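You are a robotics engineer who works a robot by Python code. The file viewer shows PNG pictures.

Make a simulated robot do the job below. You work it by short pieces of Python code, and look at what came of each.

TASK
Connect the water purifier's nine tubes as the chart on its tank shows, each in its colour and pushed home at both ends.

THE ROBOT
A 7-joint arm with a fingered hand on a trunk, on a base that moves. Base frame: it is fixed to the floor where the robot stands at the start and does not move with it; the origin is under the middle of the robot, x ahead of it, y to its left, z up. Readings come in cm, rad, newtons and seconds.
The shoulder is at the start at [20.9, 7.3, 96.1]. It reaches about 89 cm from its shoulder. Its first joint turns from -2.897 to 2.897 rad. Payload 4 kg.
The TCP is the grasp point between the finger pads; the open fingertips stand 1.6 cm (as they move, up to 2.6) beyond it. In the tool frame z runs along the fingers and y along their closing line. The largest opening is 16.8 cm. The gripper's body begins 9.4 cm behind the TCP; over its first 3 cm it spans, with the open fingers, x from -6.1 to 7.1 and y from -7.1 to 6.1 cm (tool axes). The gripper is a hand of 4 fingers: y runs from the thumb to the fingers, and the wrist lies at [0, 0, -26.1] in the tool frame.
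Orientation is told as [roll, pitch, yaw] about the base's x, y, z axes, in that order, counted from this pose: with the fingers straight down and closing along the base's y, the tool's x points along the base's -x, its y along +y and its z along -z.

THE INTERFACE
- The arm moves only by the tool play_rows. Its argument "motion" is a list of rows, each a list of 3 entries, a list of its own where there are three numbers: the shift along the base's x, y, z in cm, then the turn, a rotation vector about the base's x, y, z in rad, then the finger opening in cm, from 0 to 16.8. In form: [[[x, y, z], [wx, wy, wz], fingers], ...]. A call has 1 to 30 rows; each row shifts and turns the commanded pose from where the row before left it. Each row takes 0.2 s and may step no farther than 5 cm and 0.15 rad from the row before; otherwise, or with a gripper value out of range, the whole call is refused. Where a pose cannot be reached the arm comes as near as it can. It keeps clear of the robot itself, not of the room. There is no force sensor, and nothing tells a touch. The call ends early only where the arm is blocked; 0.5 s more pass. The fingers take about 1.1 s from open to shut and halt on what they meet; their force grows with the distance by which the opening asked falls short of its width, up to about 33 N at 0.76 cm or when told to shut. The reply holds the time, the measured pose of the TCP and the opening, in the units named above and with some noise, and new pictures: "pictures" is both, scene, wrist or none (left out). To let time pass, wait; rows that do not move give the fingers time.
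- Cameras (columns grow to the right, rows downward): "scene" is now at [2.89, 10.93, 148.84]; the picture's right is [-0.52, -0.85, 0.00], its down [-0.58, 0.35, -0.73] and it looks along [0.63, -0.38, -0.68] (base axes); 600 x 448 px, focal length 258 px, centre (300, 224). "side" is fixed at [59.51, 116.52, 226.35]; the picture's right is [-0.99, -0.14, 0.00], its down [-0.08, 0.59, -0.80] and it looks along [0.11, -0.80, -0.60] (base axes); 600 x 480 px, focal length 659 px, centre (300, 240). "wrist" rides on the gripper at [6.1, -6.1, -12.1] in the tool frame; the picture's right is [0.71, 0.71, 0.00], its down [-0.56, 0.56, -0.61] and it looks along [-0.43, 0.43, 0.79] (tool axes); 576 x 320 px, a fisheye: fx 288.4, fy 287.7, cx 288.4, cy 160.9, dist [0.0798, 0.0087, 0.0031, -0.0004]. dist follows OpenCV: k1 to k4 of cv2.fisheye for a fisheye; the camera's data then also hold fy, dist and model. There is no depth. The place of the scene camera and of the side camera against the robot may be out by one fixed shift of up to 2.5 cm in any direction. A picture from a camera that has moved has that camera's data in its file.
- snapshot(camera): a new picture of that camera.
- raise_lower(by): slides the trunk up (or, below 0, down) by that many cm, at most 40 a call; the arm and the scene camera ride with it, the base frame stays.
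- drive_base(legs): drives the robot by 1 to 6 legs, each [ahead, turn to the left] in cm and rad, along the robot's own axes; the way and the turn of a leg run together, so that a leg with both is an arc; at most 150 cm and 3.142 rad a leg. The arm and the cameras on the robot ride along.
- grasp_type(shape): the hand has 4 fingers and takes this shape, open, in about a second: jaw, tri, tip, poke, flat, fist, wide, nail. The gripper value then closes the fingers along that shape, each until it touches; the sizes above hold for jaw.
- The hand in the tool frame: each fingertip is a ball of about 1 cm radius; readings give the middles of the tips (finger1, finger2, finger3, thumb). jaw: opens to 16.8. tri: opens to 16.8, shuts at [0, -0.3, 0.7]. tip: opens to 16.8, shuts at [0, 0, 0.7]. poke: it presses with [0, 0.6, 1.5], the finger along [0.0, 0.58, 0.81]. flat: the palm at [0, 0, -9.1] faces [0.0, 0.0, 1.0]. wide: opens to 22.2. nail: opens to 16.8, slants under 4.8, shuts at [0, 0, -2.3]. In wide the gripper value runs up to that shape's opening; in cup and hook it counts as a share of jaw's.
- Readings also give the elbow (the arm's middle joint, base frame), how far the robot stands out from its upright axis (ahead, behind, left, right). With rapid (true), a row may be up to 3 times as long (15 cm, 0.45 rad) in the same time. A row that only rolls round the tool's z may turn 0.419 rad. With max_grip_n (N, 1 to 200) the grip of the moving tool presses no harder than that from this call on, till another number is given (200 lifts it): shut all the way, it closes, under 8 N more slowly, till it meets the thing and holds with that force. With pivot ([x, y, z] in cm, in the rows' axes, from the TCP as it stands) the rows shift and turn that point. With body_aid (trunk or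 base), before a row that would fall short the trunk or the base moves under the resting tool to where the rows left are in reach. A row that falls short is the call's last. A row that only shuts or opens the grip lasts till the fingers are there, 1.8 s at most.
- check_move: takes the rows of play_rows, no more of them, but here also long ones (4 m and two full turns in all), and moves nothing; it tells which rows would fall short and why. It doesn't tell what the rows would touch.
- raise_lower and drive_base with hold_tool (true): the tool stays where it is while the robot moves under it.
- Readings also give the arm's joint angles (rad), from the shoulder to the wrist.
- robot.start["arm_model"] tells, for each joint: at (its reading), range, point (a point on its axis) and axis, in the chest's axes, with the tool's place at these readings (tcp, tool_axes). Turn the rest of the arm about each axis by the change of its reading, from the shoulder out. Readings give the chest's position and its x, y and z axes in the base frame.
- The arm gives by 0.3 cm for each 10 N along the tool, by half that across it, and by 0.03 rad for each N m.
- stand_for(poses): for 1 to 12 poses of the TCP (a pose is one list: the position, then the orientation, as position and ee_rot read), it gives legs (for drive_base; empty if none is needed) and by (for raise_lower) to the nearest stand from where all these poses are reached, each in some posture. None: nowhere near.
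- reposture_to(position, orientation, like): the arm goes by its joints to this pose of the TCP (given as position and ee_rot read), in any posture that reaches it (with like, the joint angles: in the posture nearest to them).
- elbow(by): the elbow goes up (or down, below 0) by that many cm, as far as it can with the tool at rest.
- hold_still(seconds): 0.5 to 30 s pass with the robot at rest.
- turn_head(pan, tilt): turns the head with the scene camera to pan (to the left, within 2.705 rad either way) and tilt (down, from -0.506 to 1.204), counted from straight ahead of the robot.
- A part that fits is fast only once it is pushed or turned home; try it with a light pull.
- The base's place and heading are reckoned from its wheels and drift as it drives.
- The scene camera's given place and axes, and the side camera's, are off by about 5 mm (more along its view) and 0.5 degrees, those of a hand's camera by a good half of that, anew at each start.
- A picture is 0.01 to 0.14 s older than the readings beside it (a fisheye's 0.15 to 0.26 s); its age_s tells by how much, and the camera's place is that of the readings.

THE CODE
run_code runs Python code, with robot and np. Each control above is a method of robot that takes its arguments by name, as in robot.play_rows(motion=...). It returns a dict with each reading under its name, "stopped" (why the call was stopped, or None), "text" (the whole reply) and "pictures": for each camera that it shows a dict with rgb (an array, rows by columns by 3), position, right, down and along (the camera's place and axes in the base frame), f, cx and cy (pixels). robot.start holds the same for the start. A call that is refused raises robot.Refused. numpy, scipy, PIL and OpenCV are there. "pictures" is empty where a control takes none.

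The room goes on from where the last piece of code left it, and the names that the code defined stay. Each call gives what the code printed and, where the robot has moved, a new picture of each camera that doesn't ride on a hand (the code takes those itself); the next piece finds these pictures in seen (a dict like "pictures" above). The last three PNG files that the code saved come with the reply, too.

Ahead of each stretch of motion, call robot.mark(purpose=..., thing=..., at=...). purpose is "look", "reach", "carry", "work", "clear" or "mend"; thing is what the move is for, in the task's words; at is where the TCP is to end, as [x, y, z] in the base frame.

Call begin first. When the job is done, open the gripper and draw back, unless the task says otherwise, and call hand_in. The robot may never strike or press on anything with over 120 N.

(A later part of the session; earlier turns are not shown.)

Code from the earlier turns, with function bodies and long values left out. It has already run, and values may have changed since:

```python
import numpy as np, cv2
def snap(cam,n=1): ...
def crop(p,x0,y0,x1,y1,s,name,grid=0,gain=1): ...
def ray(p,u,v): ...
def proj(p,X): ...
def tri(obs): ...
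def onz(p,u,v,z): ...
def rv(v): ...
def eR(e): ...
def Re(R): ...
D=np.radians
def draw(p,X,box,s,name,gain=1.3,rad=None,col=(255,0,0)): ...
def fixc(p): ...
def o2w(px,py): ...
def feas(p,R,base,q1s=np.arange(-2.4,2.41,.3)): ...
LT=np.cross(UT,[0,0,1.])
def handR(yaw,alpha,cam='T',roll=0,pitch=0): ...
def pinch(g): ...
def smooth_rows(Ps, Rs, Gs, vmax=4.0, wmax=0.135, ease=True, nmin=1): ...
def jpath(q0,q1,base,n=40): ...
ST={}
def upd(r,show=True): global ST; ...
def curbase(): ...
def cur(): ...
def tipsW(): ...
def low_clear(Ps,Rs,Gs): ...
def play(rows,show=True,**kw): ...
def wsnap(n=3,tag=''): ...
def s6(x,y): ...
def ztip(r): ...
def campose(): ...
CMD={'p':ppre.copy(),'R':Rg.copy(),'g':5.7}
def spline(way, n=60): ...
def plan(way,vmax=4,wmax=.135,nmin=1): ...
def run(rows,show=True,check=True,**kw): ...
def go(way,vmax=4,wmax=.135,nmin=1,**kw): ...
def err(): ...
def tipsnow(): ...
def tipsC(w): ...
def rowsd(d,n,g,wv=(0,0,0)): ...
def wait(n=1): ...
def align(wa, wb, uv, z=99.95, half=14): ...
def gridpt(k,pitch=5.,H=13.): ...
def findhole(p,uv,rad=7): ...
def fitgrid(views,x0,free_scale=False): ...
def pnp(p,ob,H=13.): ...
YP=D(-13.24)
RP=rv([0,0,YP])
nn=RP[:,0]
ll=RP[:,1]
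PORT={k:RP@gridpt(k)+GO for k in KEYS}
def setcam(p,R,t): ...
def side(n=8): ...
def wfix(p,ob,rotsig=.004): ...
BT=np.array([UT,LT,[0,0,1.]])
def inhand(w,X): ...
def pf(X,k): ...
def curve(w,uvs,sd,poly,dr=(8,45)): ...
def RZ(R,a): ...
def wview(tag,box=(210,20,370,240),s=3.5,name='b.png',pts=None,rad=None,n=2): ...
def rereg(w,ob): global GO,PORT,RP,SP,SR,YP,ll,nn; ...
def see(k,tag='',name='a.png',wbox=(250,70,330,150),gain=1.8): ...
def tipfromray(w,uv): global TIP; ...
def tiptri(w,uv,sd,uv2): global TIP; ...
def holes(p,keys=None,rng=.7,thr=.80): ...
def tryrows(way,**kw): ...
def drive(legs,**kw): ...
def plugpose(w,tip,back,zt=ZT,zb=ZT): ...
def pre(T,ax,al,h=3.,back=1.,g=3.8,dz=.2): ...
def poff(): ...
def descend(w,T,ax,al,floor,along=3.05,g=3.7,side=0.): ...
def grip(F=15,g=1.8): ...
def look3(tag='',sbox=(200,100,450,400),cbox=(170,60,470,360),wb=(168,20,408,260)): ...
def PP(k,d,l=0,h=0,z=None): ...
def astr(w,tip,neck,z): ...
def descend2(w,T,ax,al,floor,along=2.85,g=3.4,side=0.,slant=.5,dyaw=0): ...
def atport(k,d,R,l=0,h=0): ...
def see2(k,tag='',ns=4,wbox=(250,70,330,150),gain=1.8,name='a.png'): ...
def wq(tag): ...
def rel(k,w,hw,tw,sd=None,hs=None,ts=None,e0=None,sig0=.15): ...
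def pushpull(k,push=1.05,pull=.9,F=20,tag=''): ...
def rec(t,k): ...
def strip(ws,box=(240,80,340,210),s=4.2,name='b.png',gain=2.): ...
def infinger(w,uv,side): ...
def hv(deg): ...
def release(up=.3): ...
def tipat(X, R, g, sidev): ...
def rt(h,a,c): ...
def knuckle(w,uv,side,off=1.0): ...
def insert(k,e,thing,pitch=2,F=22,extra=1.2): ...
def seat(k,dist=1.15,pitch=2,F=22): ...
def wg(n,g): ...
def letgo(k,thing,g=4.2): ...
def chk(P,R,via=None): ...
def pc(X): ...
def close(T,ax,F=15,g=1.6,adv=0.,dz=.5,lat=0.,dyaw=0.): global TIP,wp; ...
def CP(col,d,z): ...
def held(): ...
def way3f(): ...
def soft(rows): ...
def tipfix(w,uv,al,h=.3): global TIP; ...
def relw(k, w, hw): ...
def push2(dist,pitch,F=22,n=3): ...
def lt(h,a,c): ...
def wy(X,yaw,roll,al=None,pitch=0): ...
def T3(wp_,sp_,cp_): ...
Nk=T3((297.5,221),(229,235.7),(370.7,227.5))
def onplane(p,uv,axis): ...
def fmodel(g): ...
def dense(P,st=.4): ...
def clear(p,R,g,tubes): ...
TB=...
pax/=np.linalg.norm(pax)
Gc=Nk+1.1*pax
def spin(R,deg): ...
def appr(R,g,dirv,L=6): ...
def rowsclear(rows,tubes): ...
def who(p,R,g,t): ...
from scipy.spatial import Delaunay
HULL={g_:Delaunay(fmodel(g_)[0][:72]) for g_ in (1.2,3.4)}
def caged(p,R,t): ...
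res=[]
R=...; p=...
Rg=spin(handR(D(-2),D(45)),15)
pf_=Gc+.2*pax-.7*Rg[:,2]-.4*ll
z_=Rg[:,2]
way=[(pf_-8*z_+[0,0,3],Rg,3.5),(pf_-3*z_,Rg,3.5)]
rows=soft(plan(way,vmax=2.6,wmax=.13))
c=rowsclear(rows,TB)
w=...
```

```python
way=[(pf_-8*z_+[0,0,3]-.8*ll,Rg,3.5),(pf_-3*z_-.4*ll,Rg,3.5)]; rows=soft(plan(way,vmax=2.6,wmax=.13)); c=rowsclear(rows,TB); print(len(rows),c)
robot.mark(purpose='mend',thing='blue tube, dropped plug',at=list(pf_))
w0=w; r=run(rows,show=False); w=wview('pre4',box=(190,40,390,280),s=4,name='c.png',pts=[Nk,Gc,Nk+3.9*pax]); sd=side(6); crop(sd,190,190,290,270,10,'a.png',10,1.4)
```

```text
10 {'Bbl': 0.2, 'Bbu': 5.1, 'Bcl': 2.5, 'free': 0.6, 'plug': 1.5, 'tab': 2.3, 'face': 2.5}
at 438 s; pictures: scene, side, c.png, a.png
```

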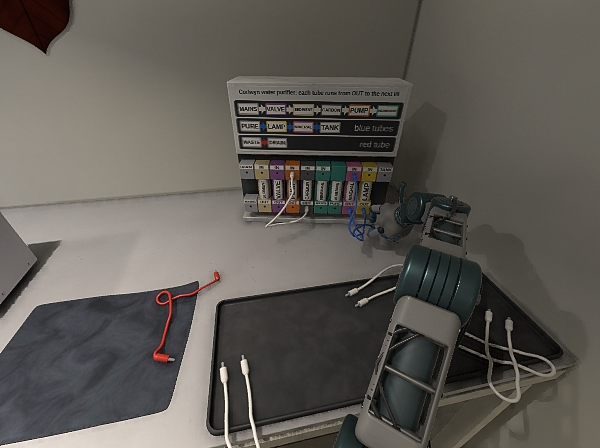

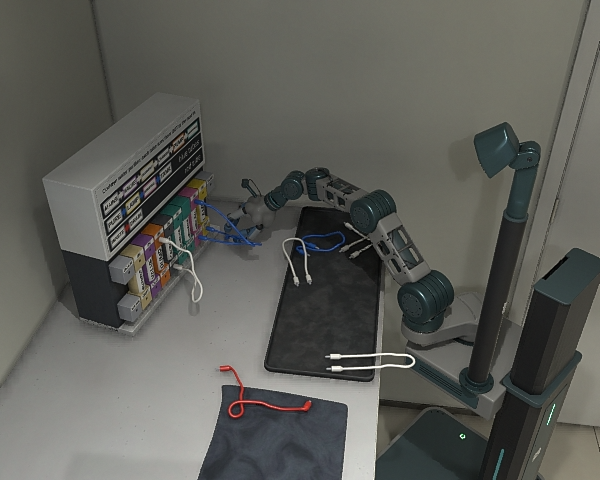

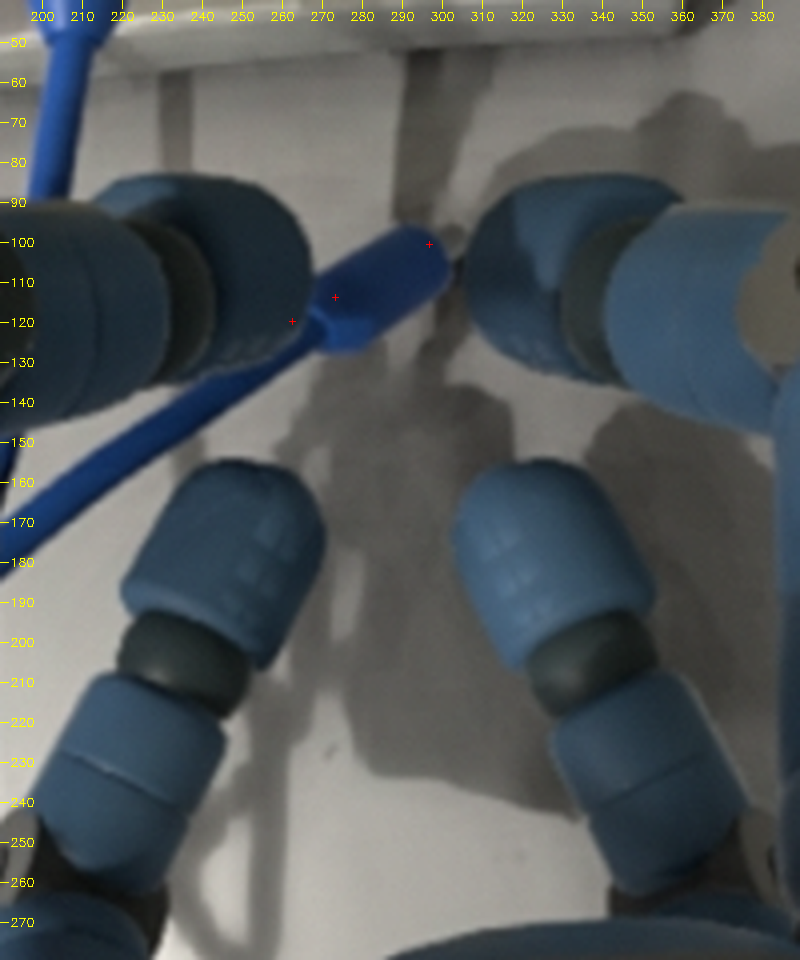

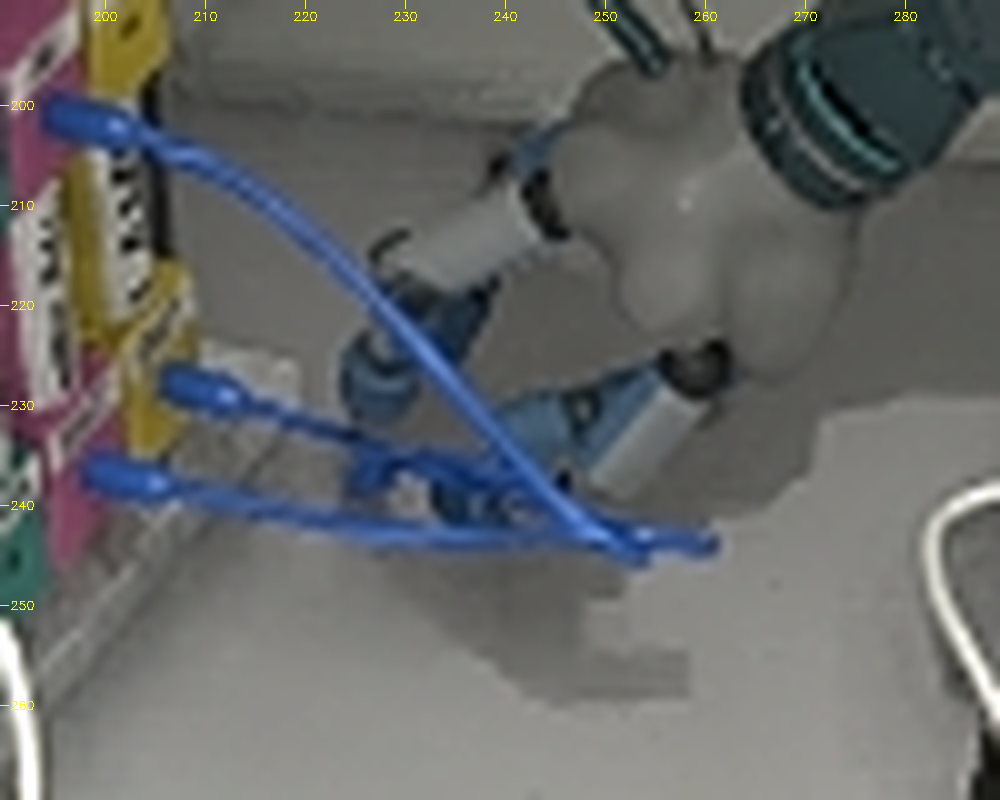

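```python
for nm,a,b,c_ in (('neck',(268.5,123.5),(297.5,221),(228.8,236)),('sl rear',(275,119),(299,216),(227.2,236.8))):
    for ob in ([(w,*a),(w0,*b)],[(w,*a),(sd,*c_)],[(w,*a),(w0,*b),(sd,*c_)]):
        X,e=tri(ob); print(nm,X.round(2),e,np.linalg.norm(X-w['position']).round(2))
print('tip on table',onz(w,303,99,99.4),onz(w,303,99,99.8), 'sleeve width px 20 ->', 1.15*288/20)
crop(w,250,80,320,140,12,'c.png',10,2.)
```

```text
neck [101.47 -45.48 101.26] [0.02, 0.02] 18.85
neck [101.15 -45.69 102.51] [0.07, 0.07] 17.54
neck [101.2  -45.68 102.51] [0.11, 0.09, 0.03] 17.56
sl rear [102.26 -45.62  99.24] [0.02, 0.02] 20.95
sl rear [101.65 -46.02 101.86] [0.19, 0.19] 18.24
sl rear [101.72 -45.99 101.87] [0.26, 0.14, 0.13] 18.25
tip on table [103.12 -47.91  99.4 ] [102.98 -47.93  99.8 ] sleeve width px 20 -> 16.56
at 438 s; pictures: c.png
```

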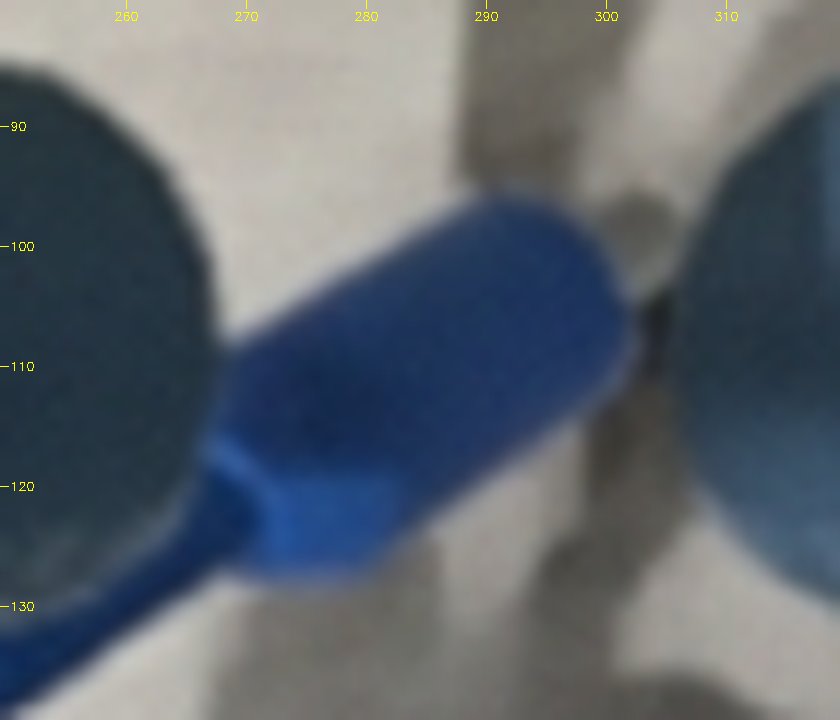

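```python
Nk=np.array([101.2,-45.68,102.5]); Tp=np.array([103.1,-47.9,99.45]); pax=(Tp-Nk)/np.linalg.norm(Tp-Nk)
TB['plug']=dense([Nk+.5*pax,Nk+2.8*pax]); TB['free']=dense([Nk-.4*pax,(97.9,-41.7,105.9),(95.2,-38,107.3)])
Gc=Nk+1.35*pax; off=w['pt']-CMD['p']; print(off)
for sh in (0,.2,.4):
  for dz in (0,.2,.4):
    p=Gc-.7*z_-sh*ll+[0,0,dz]; cs=[clear(p-s*z_,Rg,3.1,TB) for s in np.arange(0,3,.3)]; print(sh,dz,{k:min(c[k] for c in cs) for k in cs[0]})
pg=Gc-.7*z_-.15*ll+[0,0,.15]-off*.6
r=go([(pg,Rg,3.1)],vmax=1.1,show=False)
w1=wview('around',box=(220,70,360,210),s=5,name='c.png',pts=[Nk,Gc,CMD['p']+.7*z_+off])
```

```text
[-0.14  0.05  0.06]
0 0 {'Bbl': 0.0, 'Bbu': 4.9, 'Bcl': 2.3, 'free': 0.3, 'plug': 0.9, 'tab': -0.1, 'face': 3.1}
0 0.2 {'Bbl': -0.1, 'Bbu': 5.0, 'Bcl': 2.3, 'free': 0.1, 'plug': 0.9, 'tab': 0.1, 'face': 3.1}
0 0.4 {'Bbl': -0.2, 'Bbu': 5.1, 'Bcl': 2.3, 'free': -0.0, 'plug': 0.8, 'tab': 0.3, 'face': 3.1}
0.2 0 {'Bbl': 0.2, 'Bbu': 5.1, 'Bcl': 2.5, 'free': 0.3, 'plug': 0.8, 'tab': -0.1, 'face': 3.1}
0.2 0.2 {'Bbl': 0.1, 'Bbu': 5.2, 'Bcl': 2.5, 'free': 0.1, 'plug': 0.7, 'tab': 0.1, 'face': 3.1}
0.2 0.4 {'Bbl': 0.0, 'Bbu': 5.2, 'Bcl': 2.5, 'free': 0.0, 'plug': 0.6, 'tab': 0.3, 'face': 3.1}
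0.4 0 {'Bbl': 0.4, 'Bbu': 5.3, 'Bcl': 2.7, 'free': 0.3, 'plug': 0.7, 'tab': -0.1, 'face': 3.1}
0.4 0.2 {'Bbl': 0.3, 'Bbu': 5.3, 'Bcl': 2.7, 'free': 0.2, 'plug': 0.6, 'tab': 0.1, 'face': 3.1}
0.4 0.4 {'Bbl': 0.2, 'Bbu': 5.4, 'Bcl': 2.6, 'free': 0.0, 'plug': 0.5, 'tab': 0.3, 'face': 3.1}
at 440 s; pictures: scene, side, c.png
```

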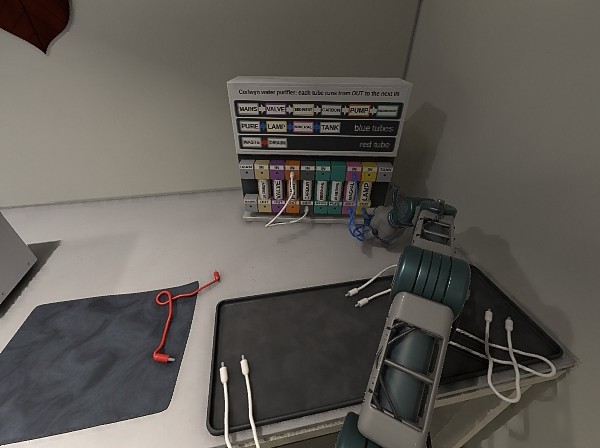

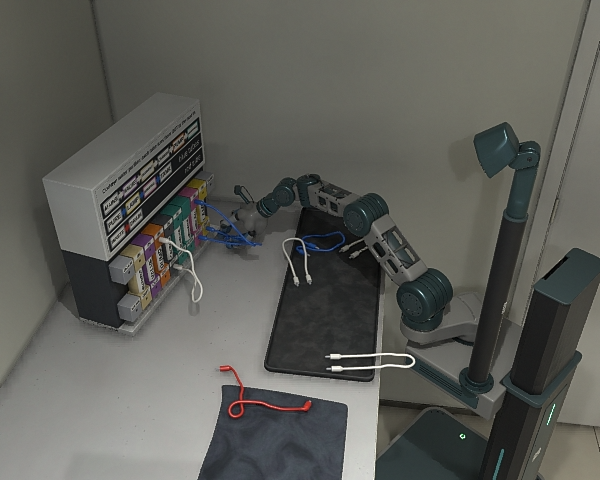

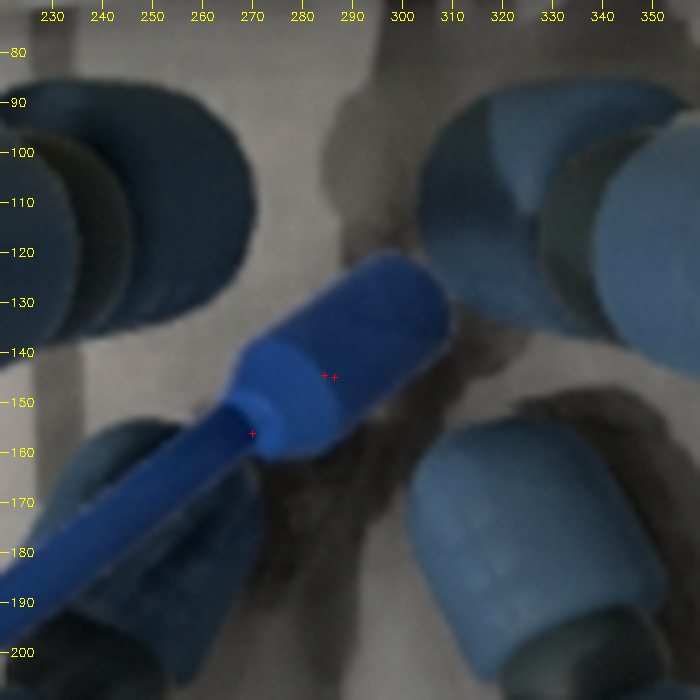

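```python
sd=side(10); draw(sd,np.vstack([tipsC(w1),[Nk,Tp]]),(210,215,260,255),18,'a.png',1.6); crop(w1,250,100,330,180,10,'c.png',10,2.2)
for a in ((268,153),(277,149),(298,130)):
    o,d=ray(w1,*a); print(a,[(s,(BT@(w1['Rt'].T@(o+s*d-w1['pt']))).round(1).tolist(),round((o+s*d)[2],1)) for s in (13,14,15,16)])
```

```text
(268, 153) [(13, [0.9, 0.9, -1.6], np.float64(104.2)), (14, [0.3, 0.9, -0.8], np.float64(103.2)), (15, [-0.3, 1.0, -0.0], np.float64(102.3)), (16, [-0.8, 1.1, 0.8], np.float64(101.3))]
(277, 149) [(13, [1.1, 0.5, -1.5], np.float64(104.1)), (14, [0.5, 0.5, -0.7], np.float64(103.2)), (15, [-0.1, 0.5, 0.1], np.float64(102.2)), (16, [-0.7, 0.6, 1.0], np.float64(101.2))]
(298, 130) [(13, [1.8, -0.5, -1.0], np.float64(104.1)), (14, [1.3, -0.5, -0.2], np.float64(103.2)), (15, [0.7, -0.6, 0.7], np.float64(102.2)), (16, [0.2, -0.6, 1.5], np.float64(101.2))]
at 440 s; pictures: a.png, c.png
```

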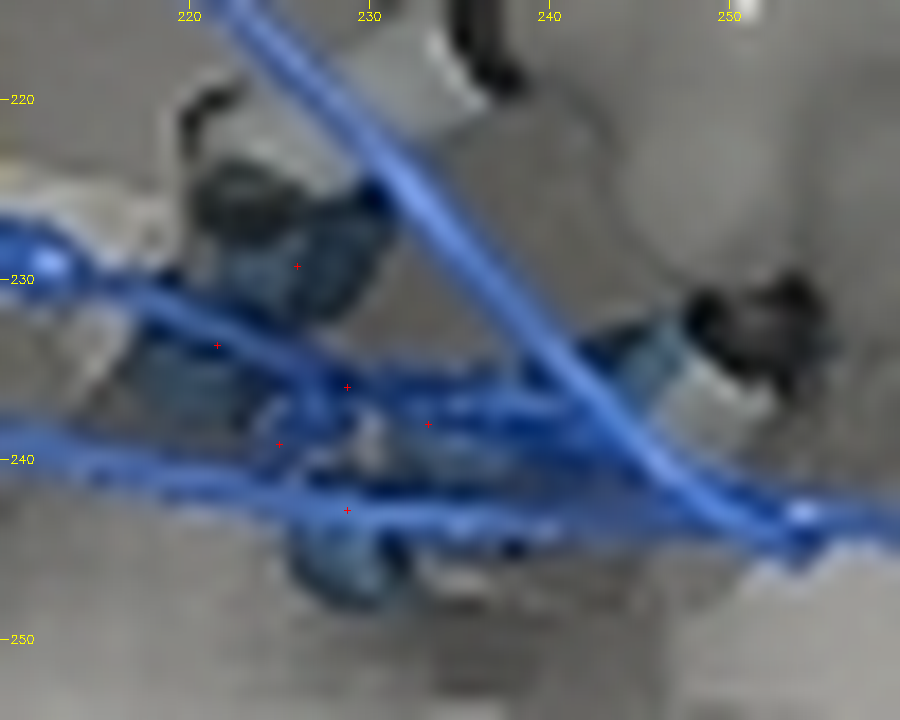

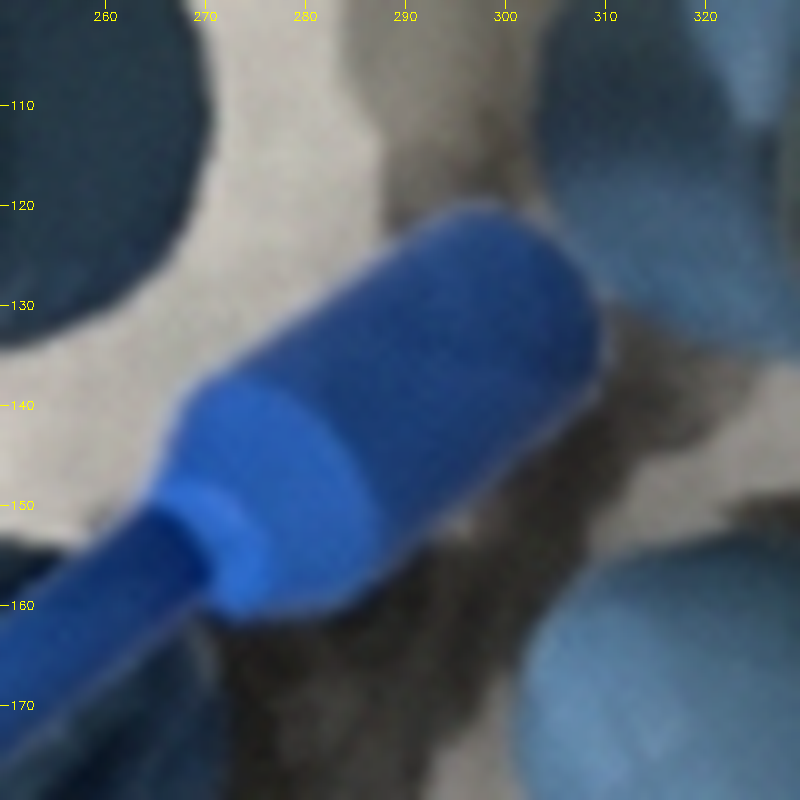

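```python
robot.mark(purpose='mend',thing='blue tube, dropped plug',at=list(CMD['p']+[0,0,3]))
run(rowsd(.15*z_,1,2.6)+rowsd(.2*z_,1,2.0)+rowsd([0,0,0],1,.3)+wg(2,.3),show=False,check=False,max_grip_n=12)
w2=wq('closed'); print(ST['gripper_width'],ST['fingertips'])
run(rowsd([-.3,-.3,2.5],3,.3)+wg(1,.3),show=False,check=False)
w3=wq('lifted'); print(ST['gripper_width'],ST['fingertips']); sd=side(4)
strip([w2,w3],(230,80,350,220),4.5); crop(sd,200,200,270,260,13,'a.png',10,1.5)
```

```text
1.6 [[1.36, -0.08, 0.56], [0.02, 1.4, 0.46], [-1.37, 0.0, 0.45], [-0.01, -1.5, 0.52]]
1.59 [[1.36, -0.08, 0.56], [0.02, 1.4, 0.46], [-1.37, 0.0, 0.45], [-0.01, -1.5, 0.52]]
at 442 s; pictures: scene, side, b.png, a.png
```

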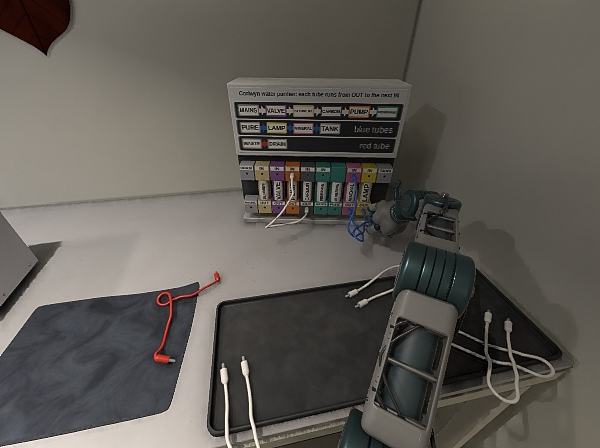

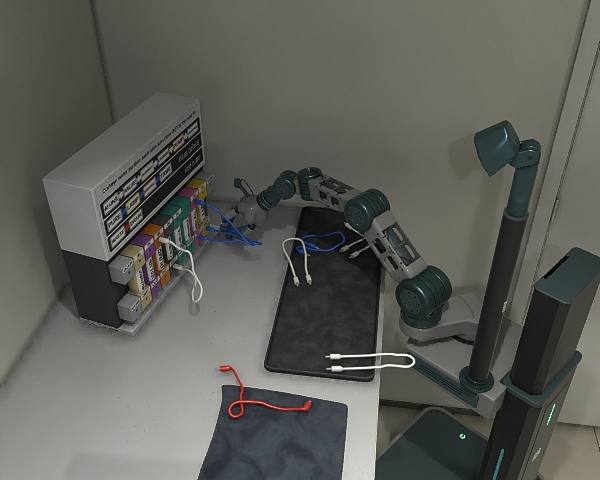

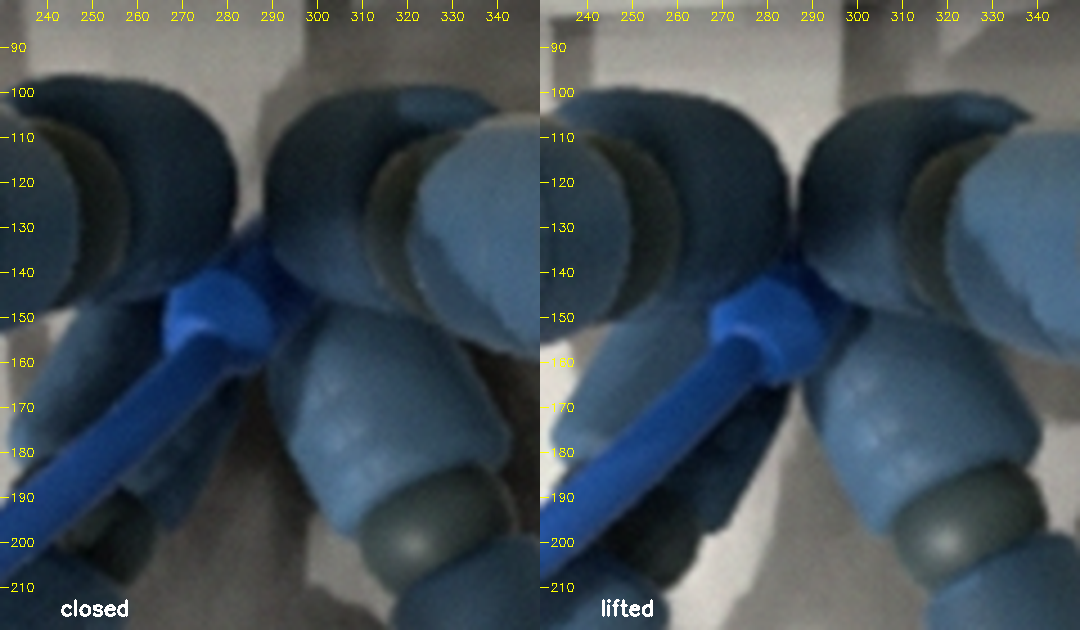

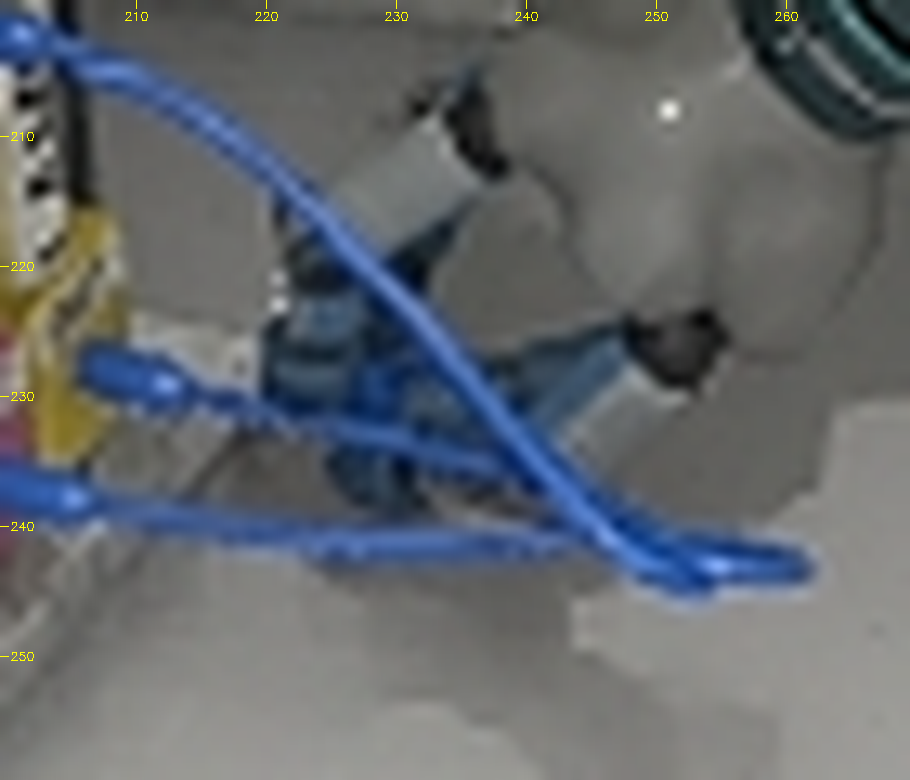

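```python
AXH=np.array([0,0,1.]); RING=np.array([0,0,.52]); TIP=RING+2.9*AXH
Rp=spin(handR(YP+D(8),D(0)),-10)
Rm=spin(handR(D(-4),D(25)),3)
way=[(CP(8.9,6.5,111),Rm,.3),(atport('t9',2.5,Rp),Rp,.3)]
rows=soft(plan(way,vmax=3.2,wmax=.12)); print(len(rows),rowsclear(rows,{k:TB[k] for k in('Bbl','Bbu')}))
robot.mark(purpose='carry',thing='blue tube, second end to TANK',at=list(way[-1][0]))
r=run(rows,show=False,max_grip_n=30)
w,sd=see2('t9','t9',wbox=(240,70,340,190),ns=6); print(ST['joint angles'])
```

```text
10 {'Bbl': 0.3, 'Bbu': 5.7, 'tab': 3.6, 'face': 3.8}
t9 ['t8', 't9'] res 0.03 tip [-2.62  0.2   0.19] off cmd [-0.12  0.21  0.19] chest [ 0.05 -0.07 -1.61] g 1.67 [[0.89, -0.98, 0.51], [-0.88, -0.88, 0.58], [-0.97, 0.97, 0.45], [0.92, 0.86, 0.4]]
[-1.292, 1.491, 0.733, 1.215, -0.778, -0.276, 1.916]
at 447 s; pictures: scene, side, a.png
```

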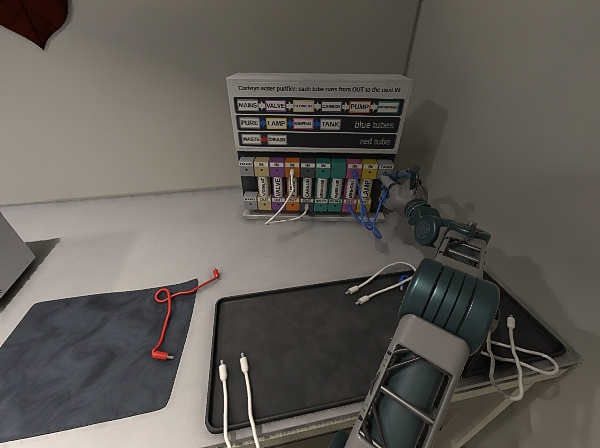

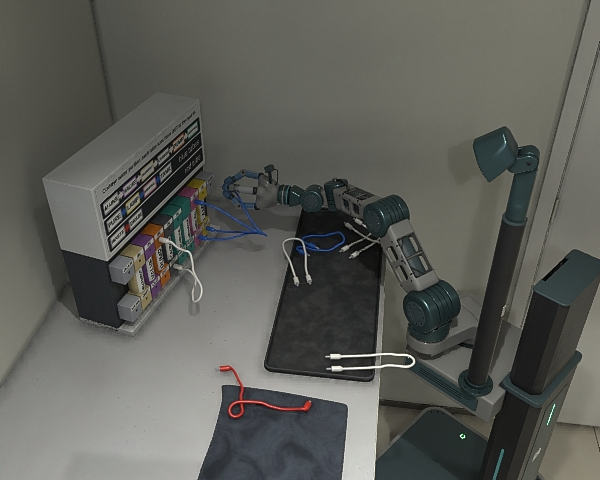

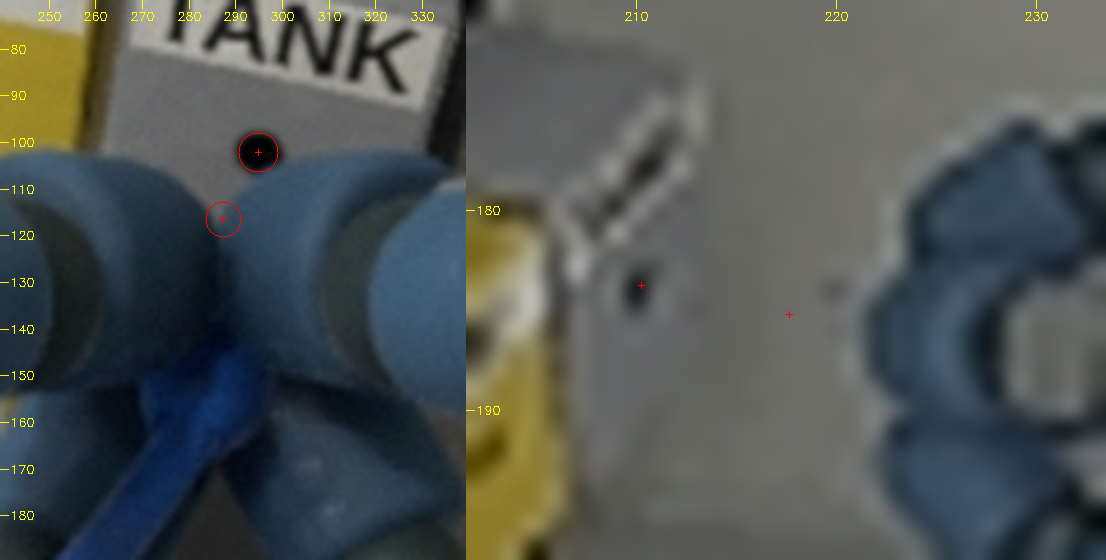

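```python
sd=side(12); sc=snap('scene',6); w=wsnap(3,'t9b'); ob=holes(w,['t8','t9']); w=wfix(w,ob)
pts=[w['pt']+w['Rt']@np.array([0,0,z]) for z in (-1.5,-1,-.5,.52,2,2.5,3,3.5)]; print([proj(w,x).round(1).tolist() for x in pts],[proj(sd,x).round(1).tolist() for x in pts])
crop(w,260,95,315,180,10,'c.png',5,2.6); a=sd['rgb'].astype(float); crop(np.clip((a-70)*3,0,255),205,172,240,198,28,'a.png',5,1); crop(sc,370,155,410,195,20,'b.png',5,1.5); print(proj(sc,PORT['t9']),proj(sc,pts[-2]))
```

```text
[[287.1, 167.4], [287.1, 161.0], [287.2, 154.8], [287.2, 143.3], [287.3, 128.7], [287.3, 124.2], [287.3, 120.0], [287.4, 116.0]] [[233.2, 187.2], [231.6, 187.0], [230.0, 186.8], [226.7, 186.4], [222.1, 185.8], [220.5, 185.6], [218.9, 185.4], [217.3, 185.2]]
[389.06 177.22] [391.   180.91]
at 454 s; pictures: c.png, a.png, b.png
```

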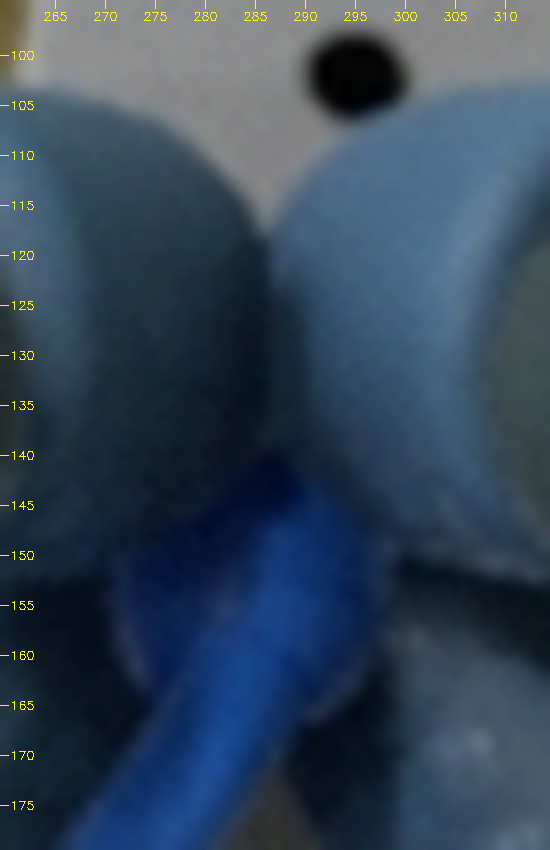

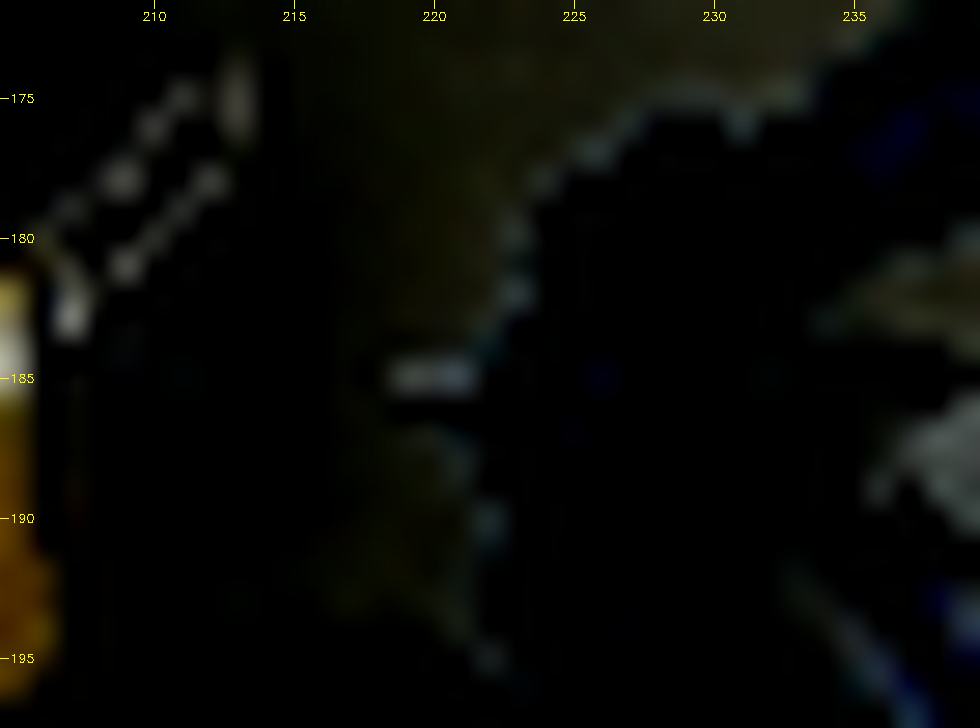

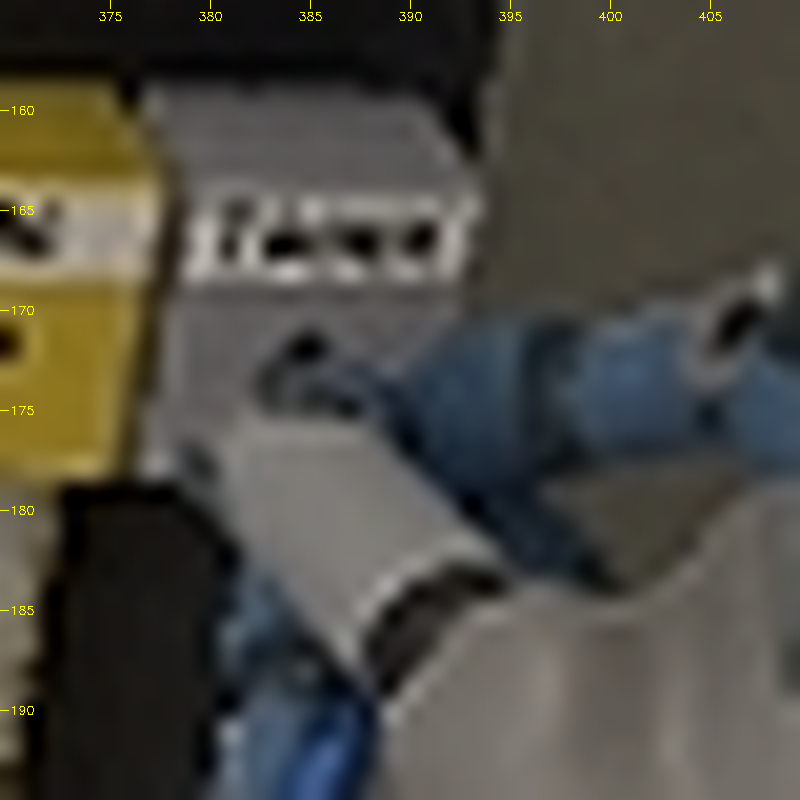

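```python
TIP=np.array([0,0,3.25])-.12*LT; k='t9'
e=relw(k,w,proj(w,PORT[k])); g=CMD['g']
robot.mark(purpose='work',thing='blue tube into TANK',at=list(CMD['p']+nn*(1.2-e[0])))
d1=RP@np.array([-e[0]-.6,-e[1],-e[2]])
run(rowsd(d1*[.6,.8,.8],1,g)+rowsd(d1*[.4,.2,.2],1,g)+rowsd(nn*1.15,3,g)+wait(1),show=False,check=False); w1=rec('in',k)
sd=side(2); strip([w,w1],(240,80,340,200),5); crop(sd,200,170,240,200,20,'a.png',5,1.6)
```

```text
e [-2.75  0.07  0.2 ]
in tip [ 0.56 -0.09 -0.24] off [-0.08  0.12 -0.06] chest [ 0.05 -0.06 -1.04] g 1.68 [[0.78, -0.86, 0.48], [-0.88, -0.88, 0.58], [-0.97, 0.97, 0.45], [0.91, 0.93, 0.31]]
at 456 s; pictures: scene, side, b.png, a.png
```

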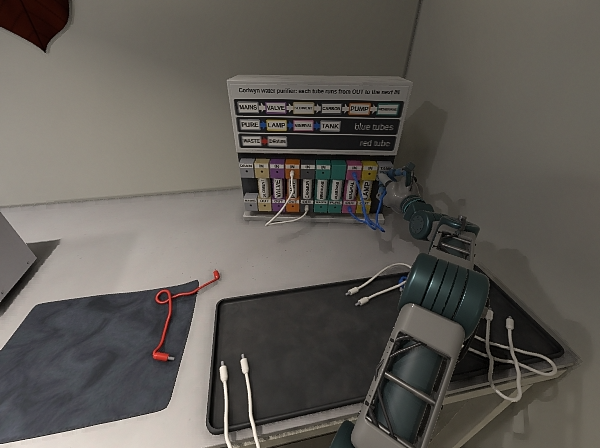

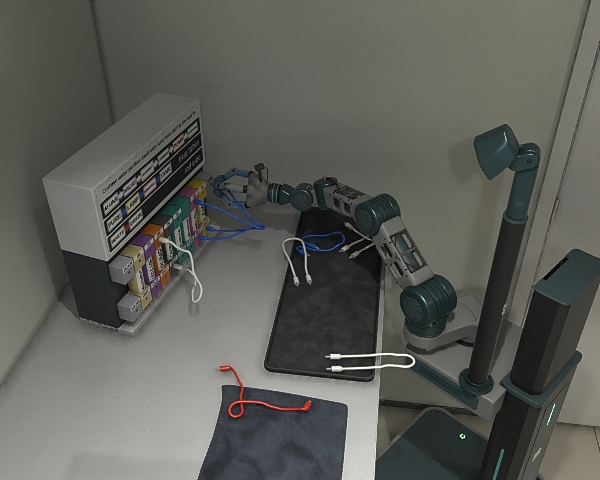

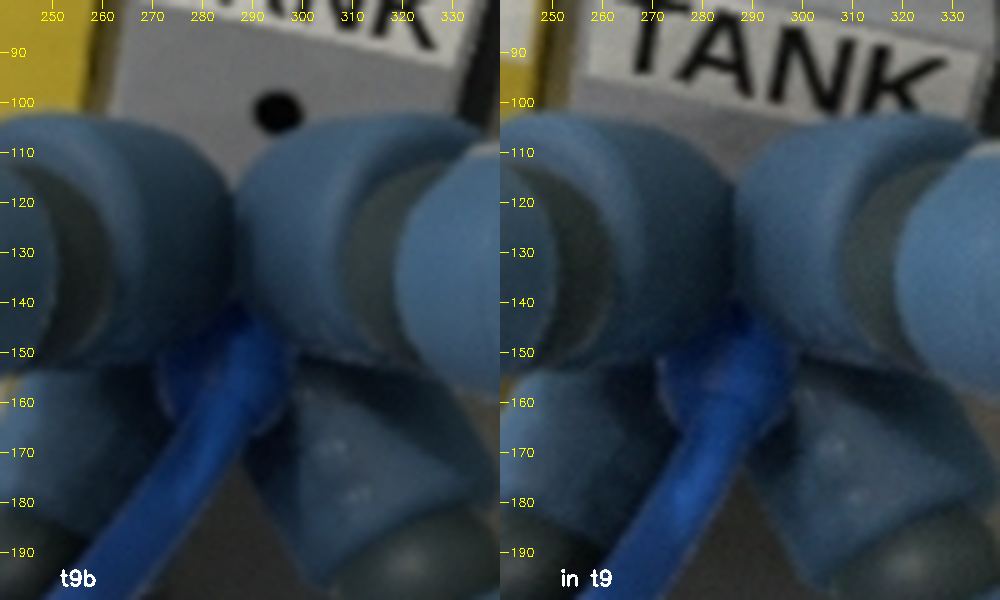

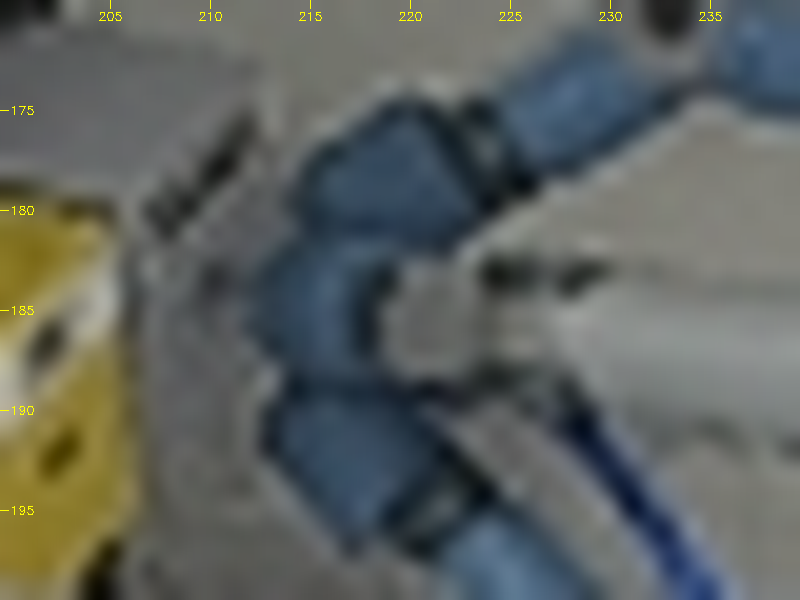

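```python
run(rowsd(nn*1.2+[0,0,.08],3,g)+wait(1),show=False,check=False); w2=rec('push',k); sd=side(2); o=(RP.T@(w2['pt']-CMD['p']))[0]
if o>-.3:
    run(rowsd(nn*.3,1,g)+wait(1),show=False,check=False); w2=rec('push2',k); o=(RP.T@(w2['pt']-CMD['p']))[0]; sd=side(2)
run(rowsd(nn*(o-.25),2,g)+wait(1),show=False,check=False); w3=rec('pull',k)
strip([w2,w3],(240,80,340,200),5); crop(sd,200,170,240,200,20,'a.png',5,1.6)
```

```text
push tip [ 1.09 -0.04 -0.08] off [-0.75  0.17  0.02] chest [-0.14 -0.09 -1.06] g 1.73 [[0.78, -0.86, 0.48], [-0.87, -0.94, 0.36], [-0.97, 0.97, 0.45], [0.91, 0.93, 0.31]]
pull tip [ 1.   -0.19 -0.03] off [0.16 0.02 0.07] chest [ 0.08 -0.15 -1.01] g 1.72 [[0.78, -0.86, 0.48], [-0.87, -0.94, 0.36], [-0.97, 0.97, 0.45], [0.92, 0.92, 0.43]]
at 457 s; pictures: scene, side, b.png, a.png
```

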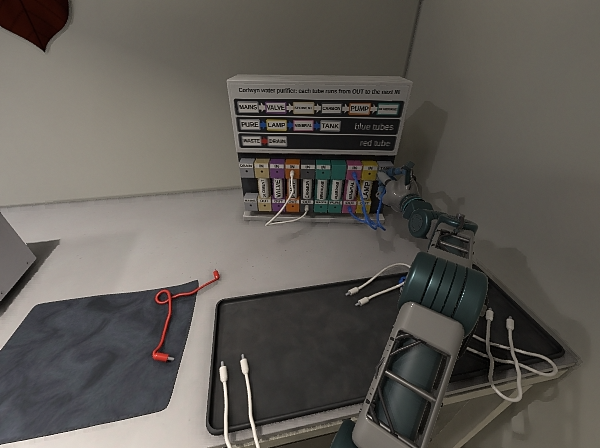

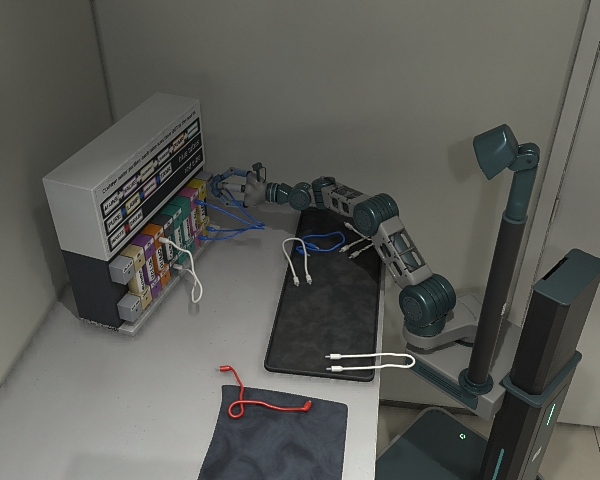

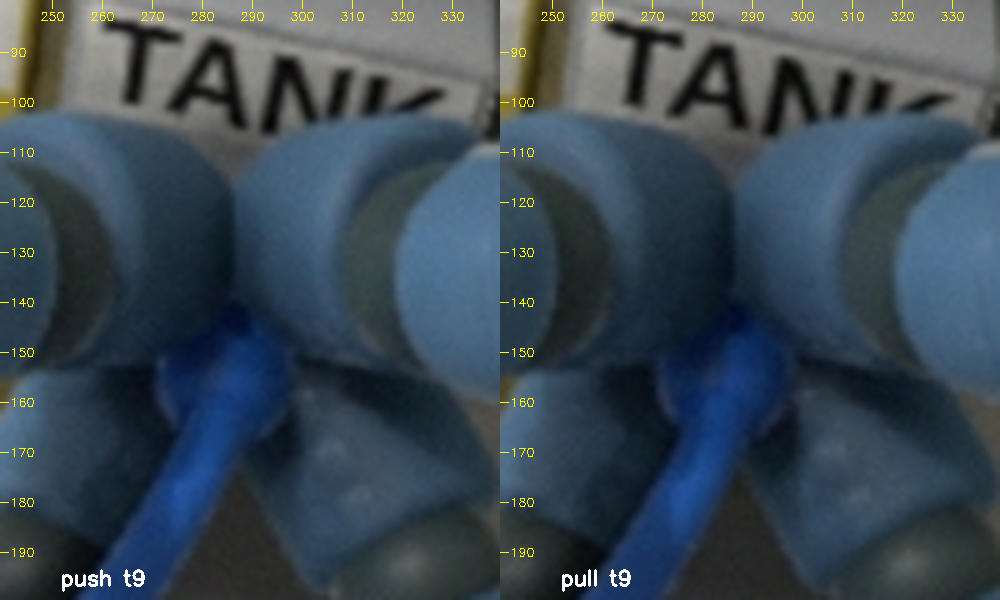

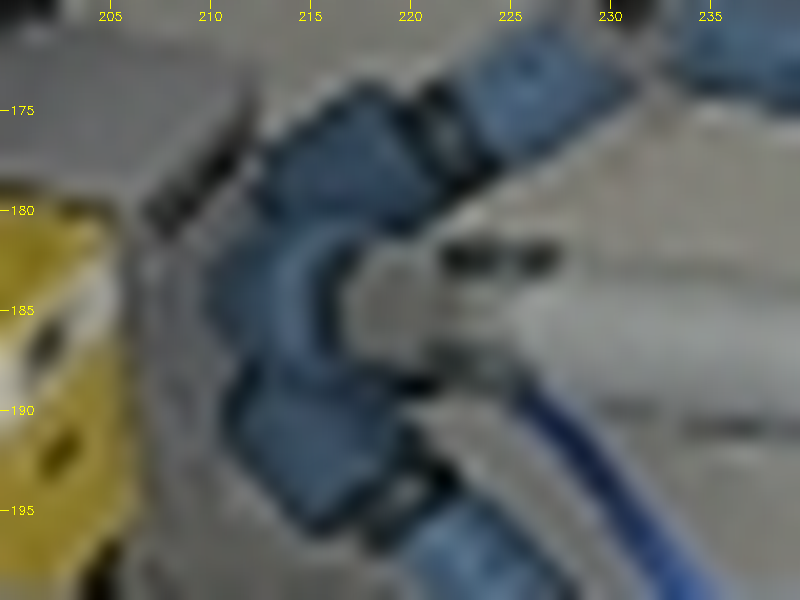

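```python
robot.mark(purpose='clear',thing='blue tube at TANK',at=list(CMD['p']-4*nn-1.2*ll))
run(rowsd(nn*.15,1,4.2)+rowsd(-nn*1.5-.3*ll,1,4.4)+rowsd(-nn*2.2-.8*ll,2,4.4)+wg(1,4.4),show=False,check=False)
w=wview('t9 done',box=(220,50,360,200),s=5,name='c.png'); sd=side(10); crop(sd,185,165,275,250,11,'a.png',10,1.5)
```

```text
at 461 s; pictures: scene, side, c.png, a.png
```

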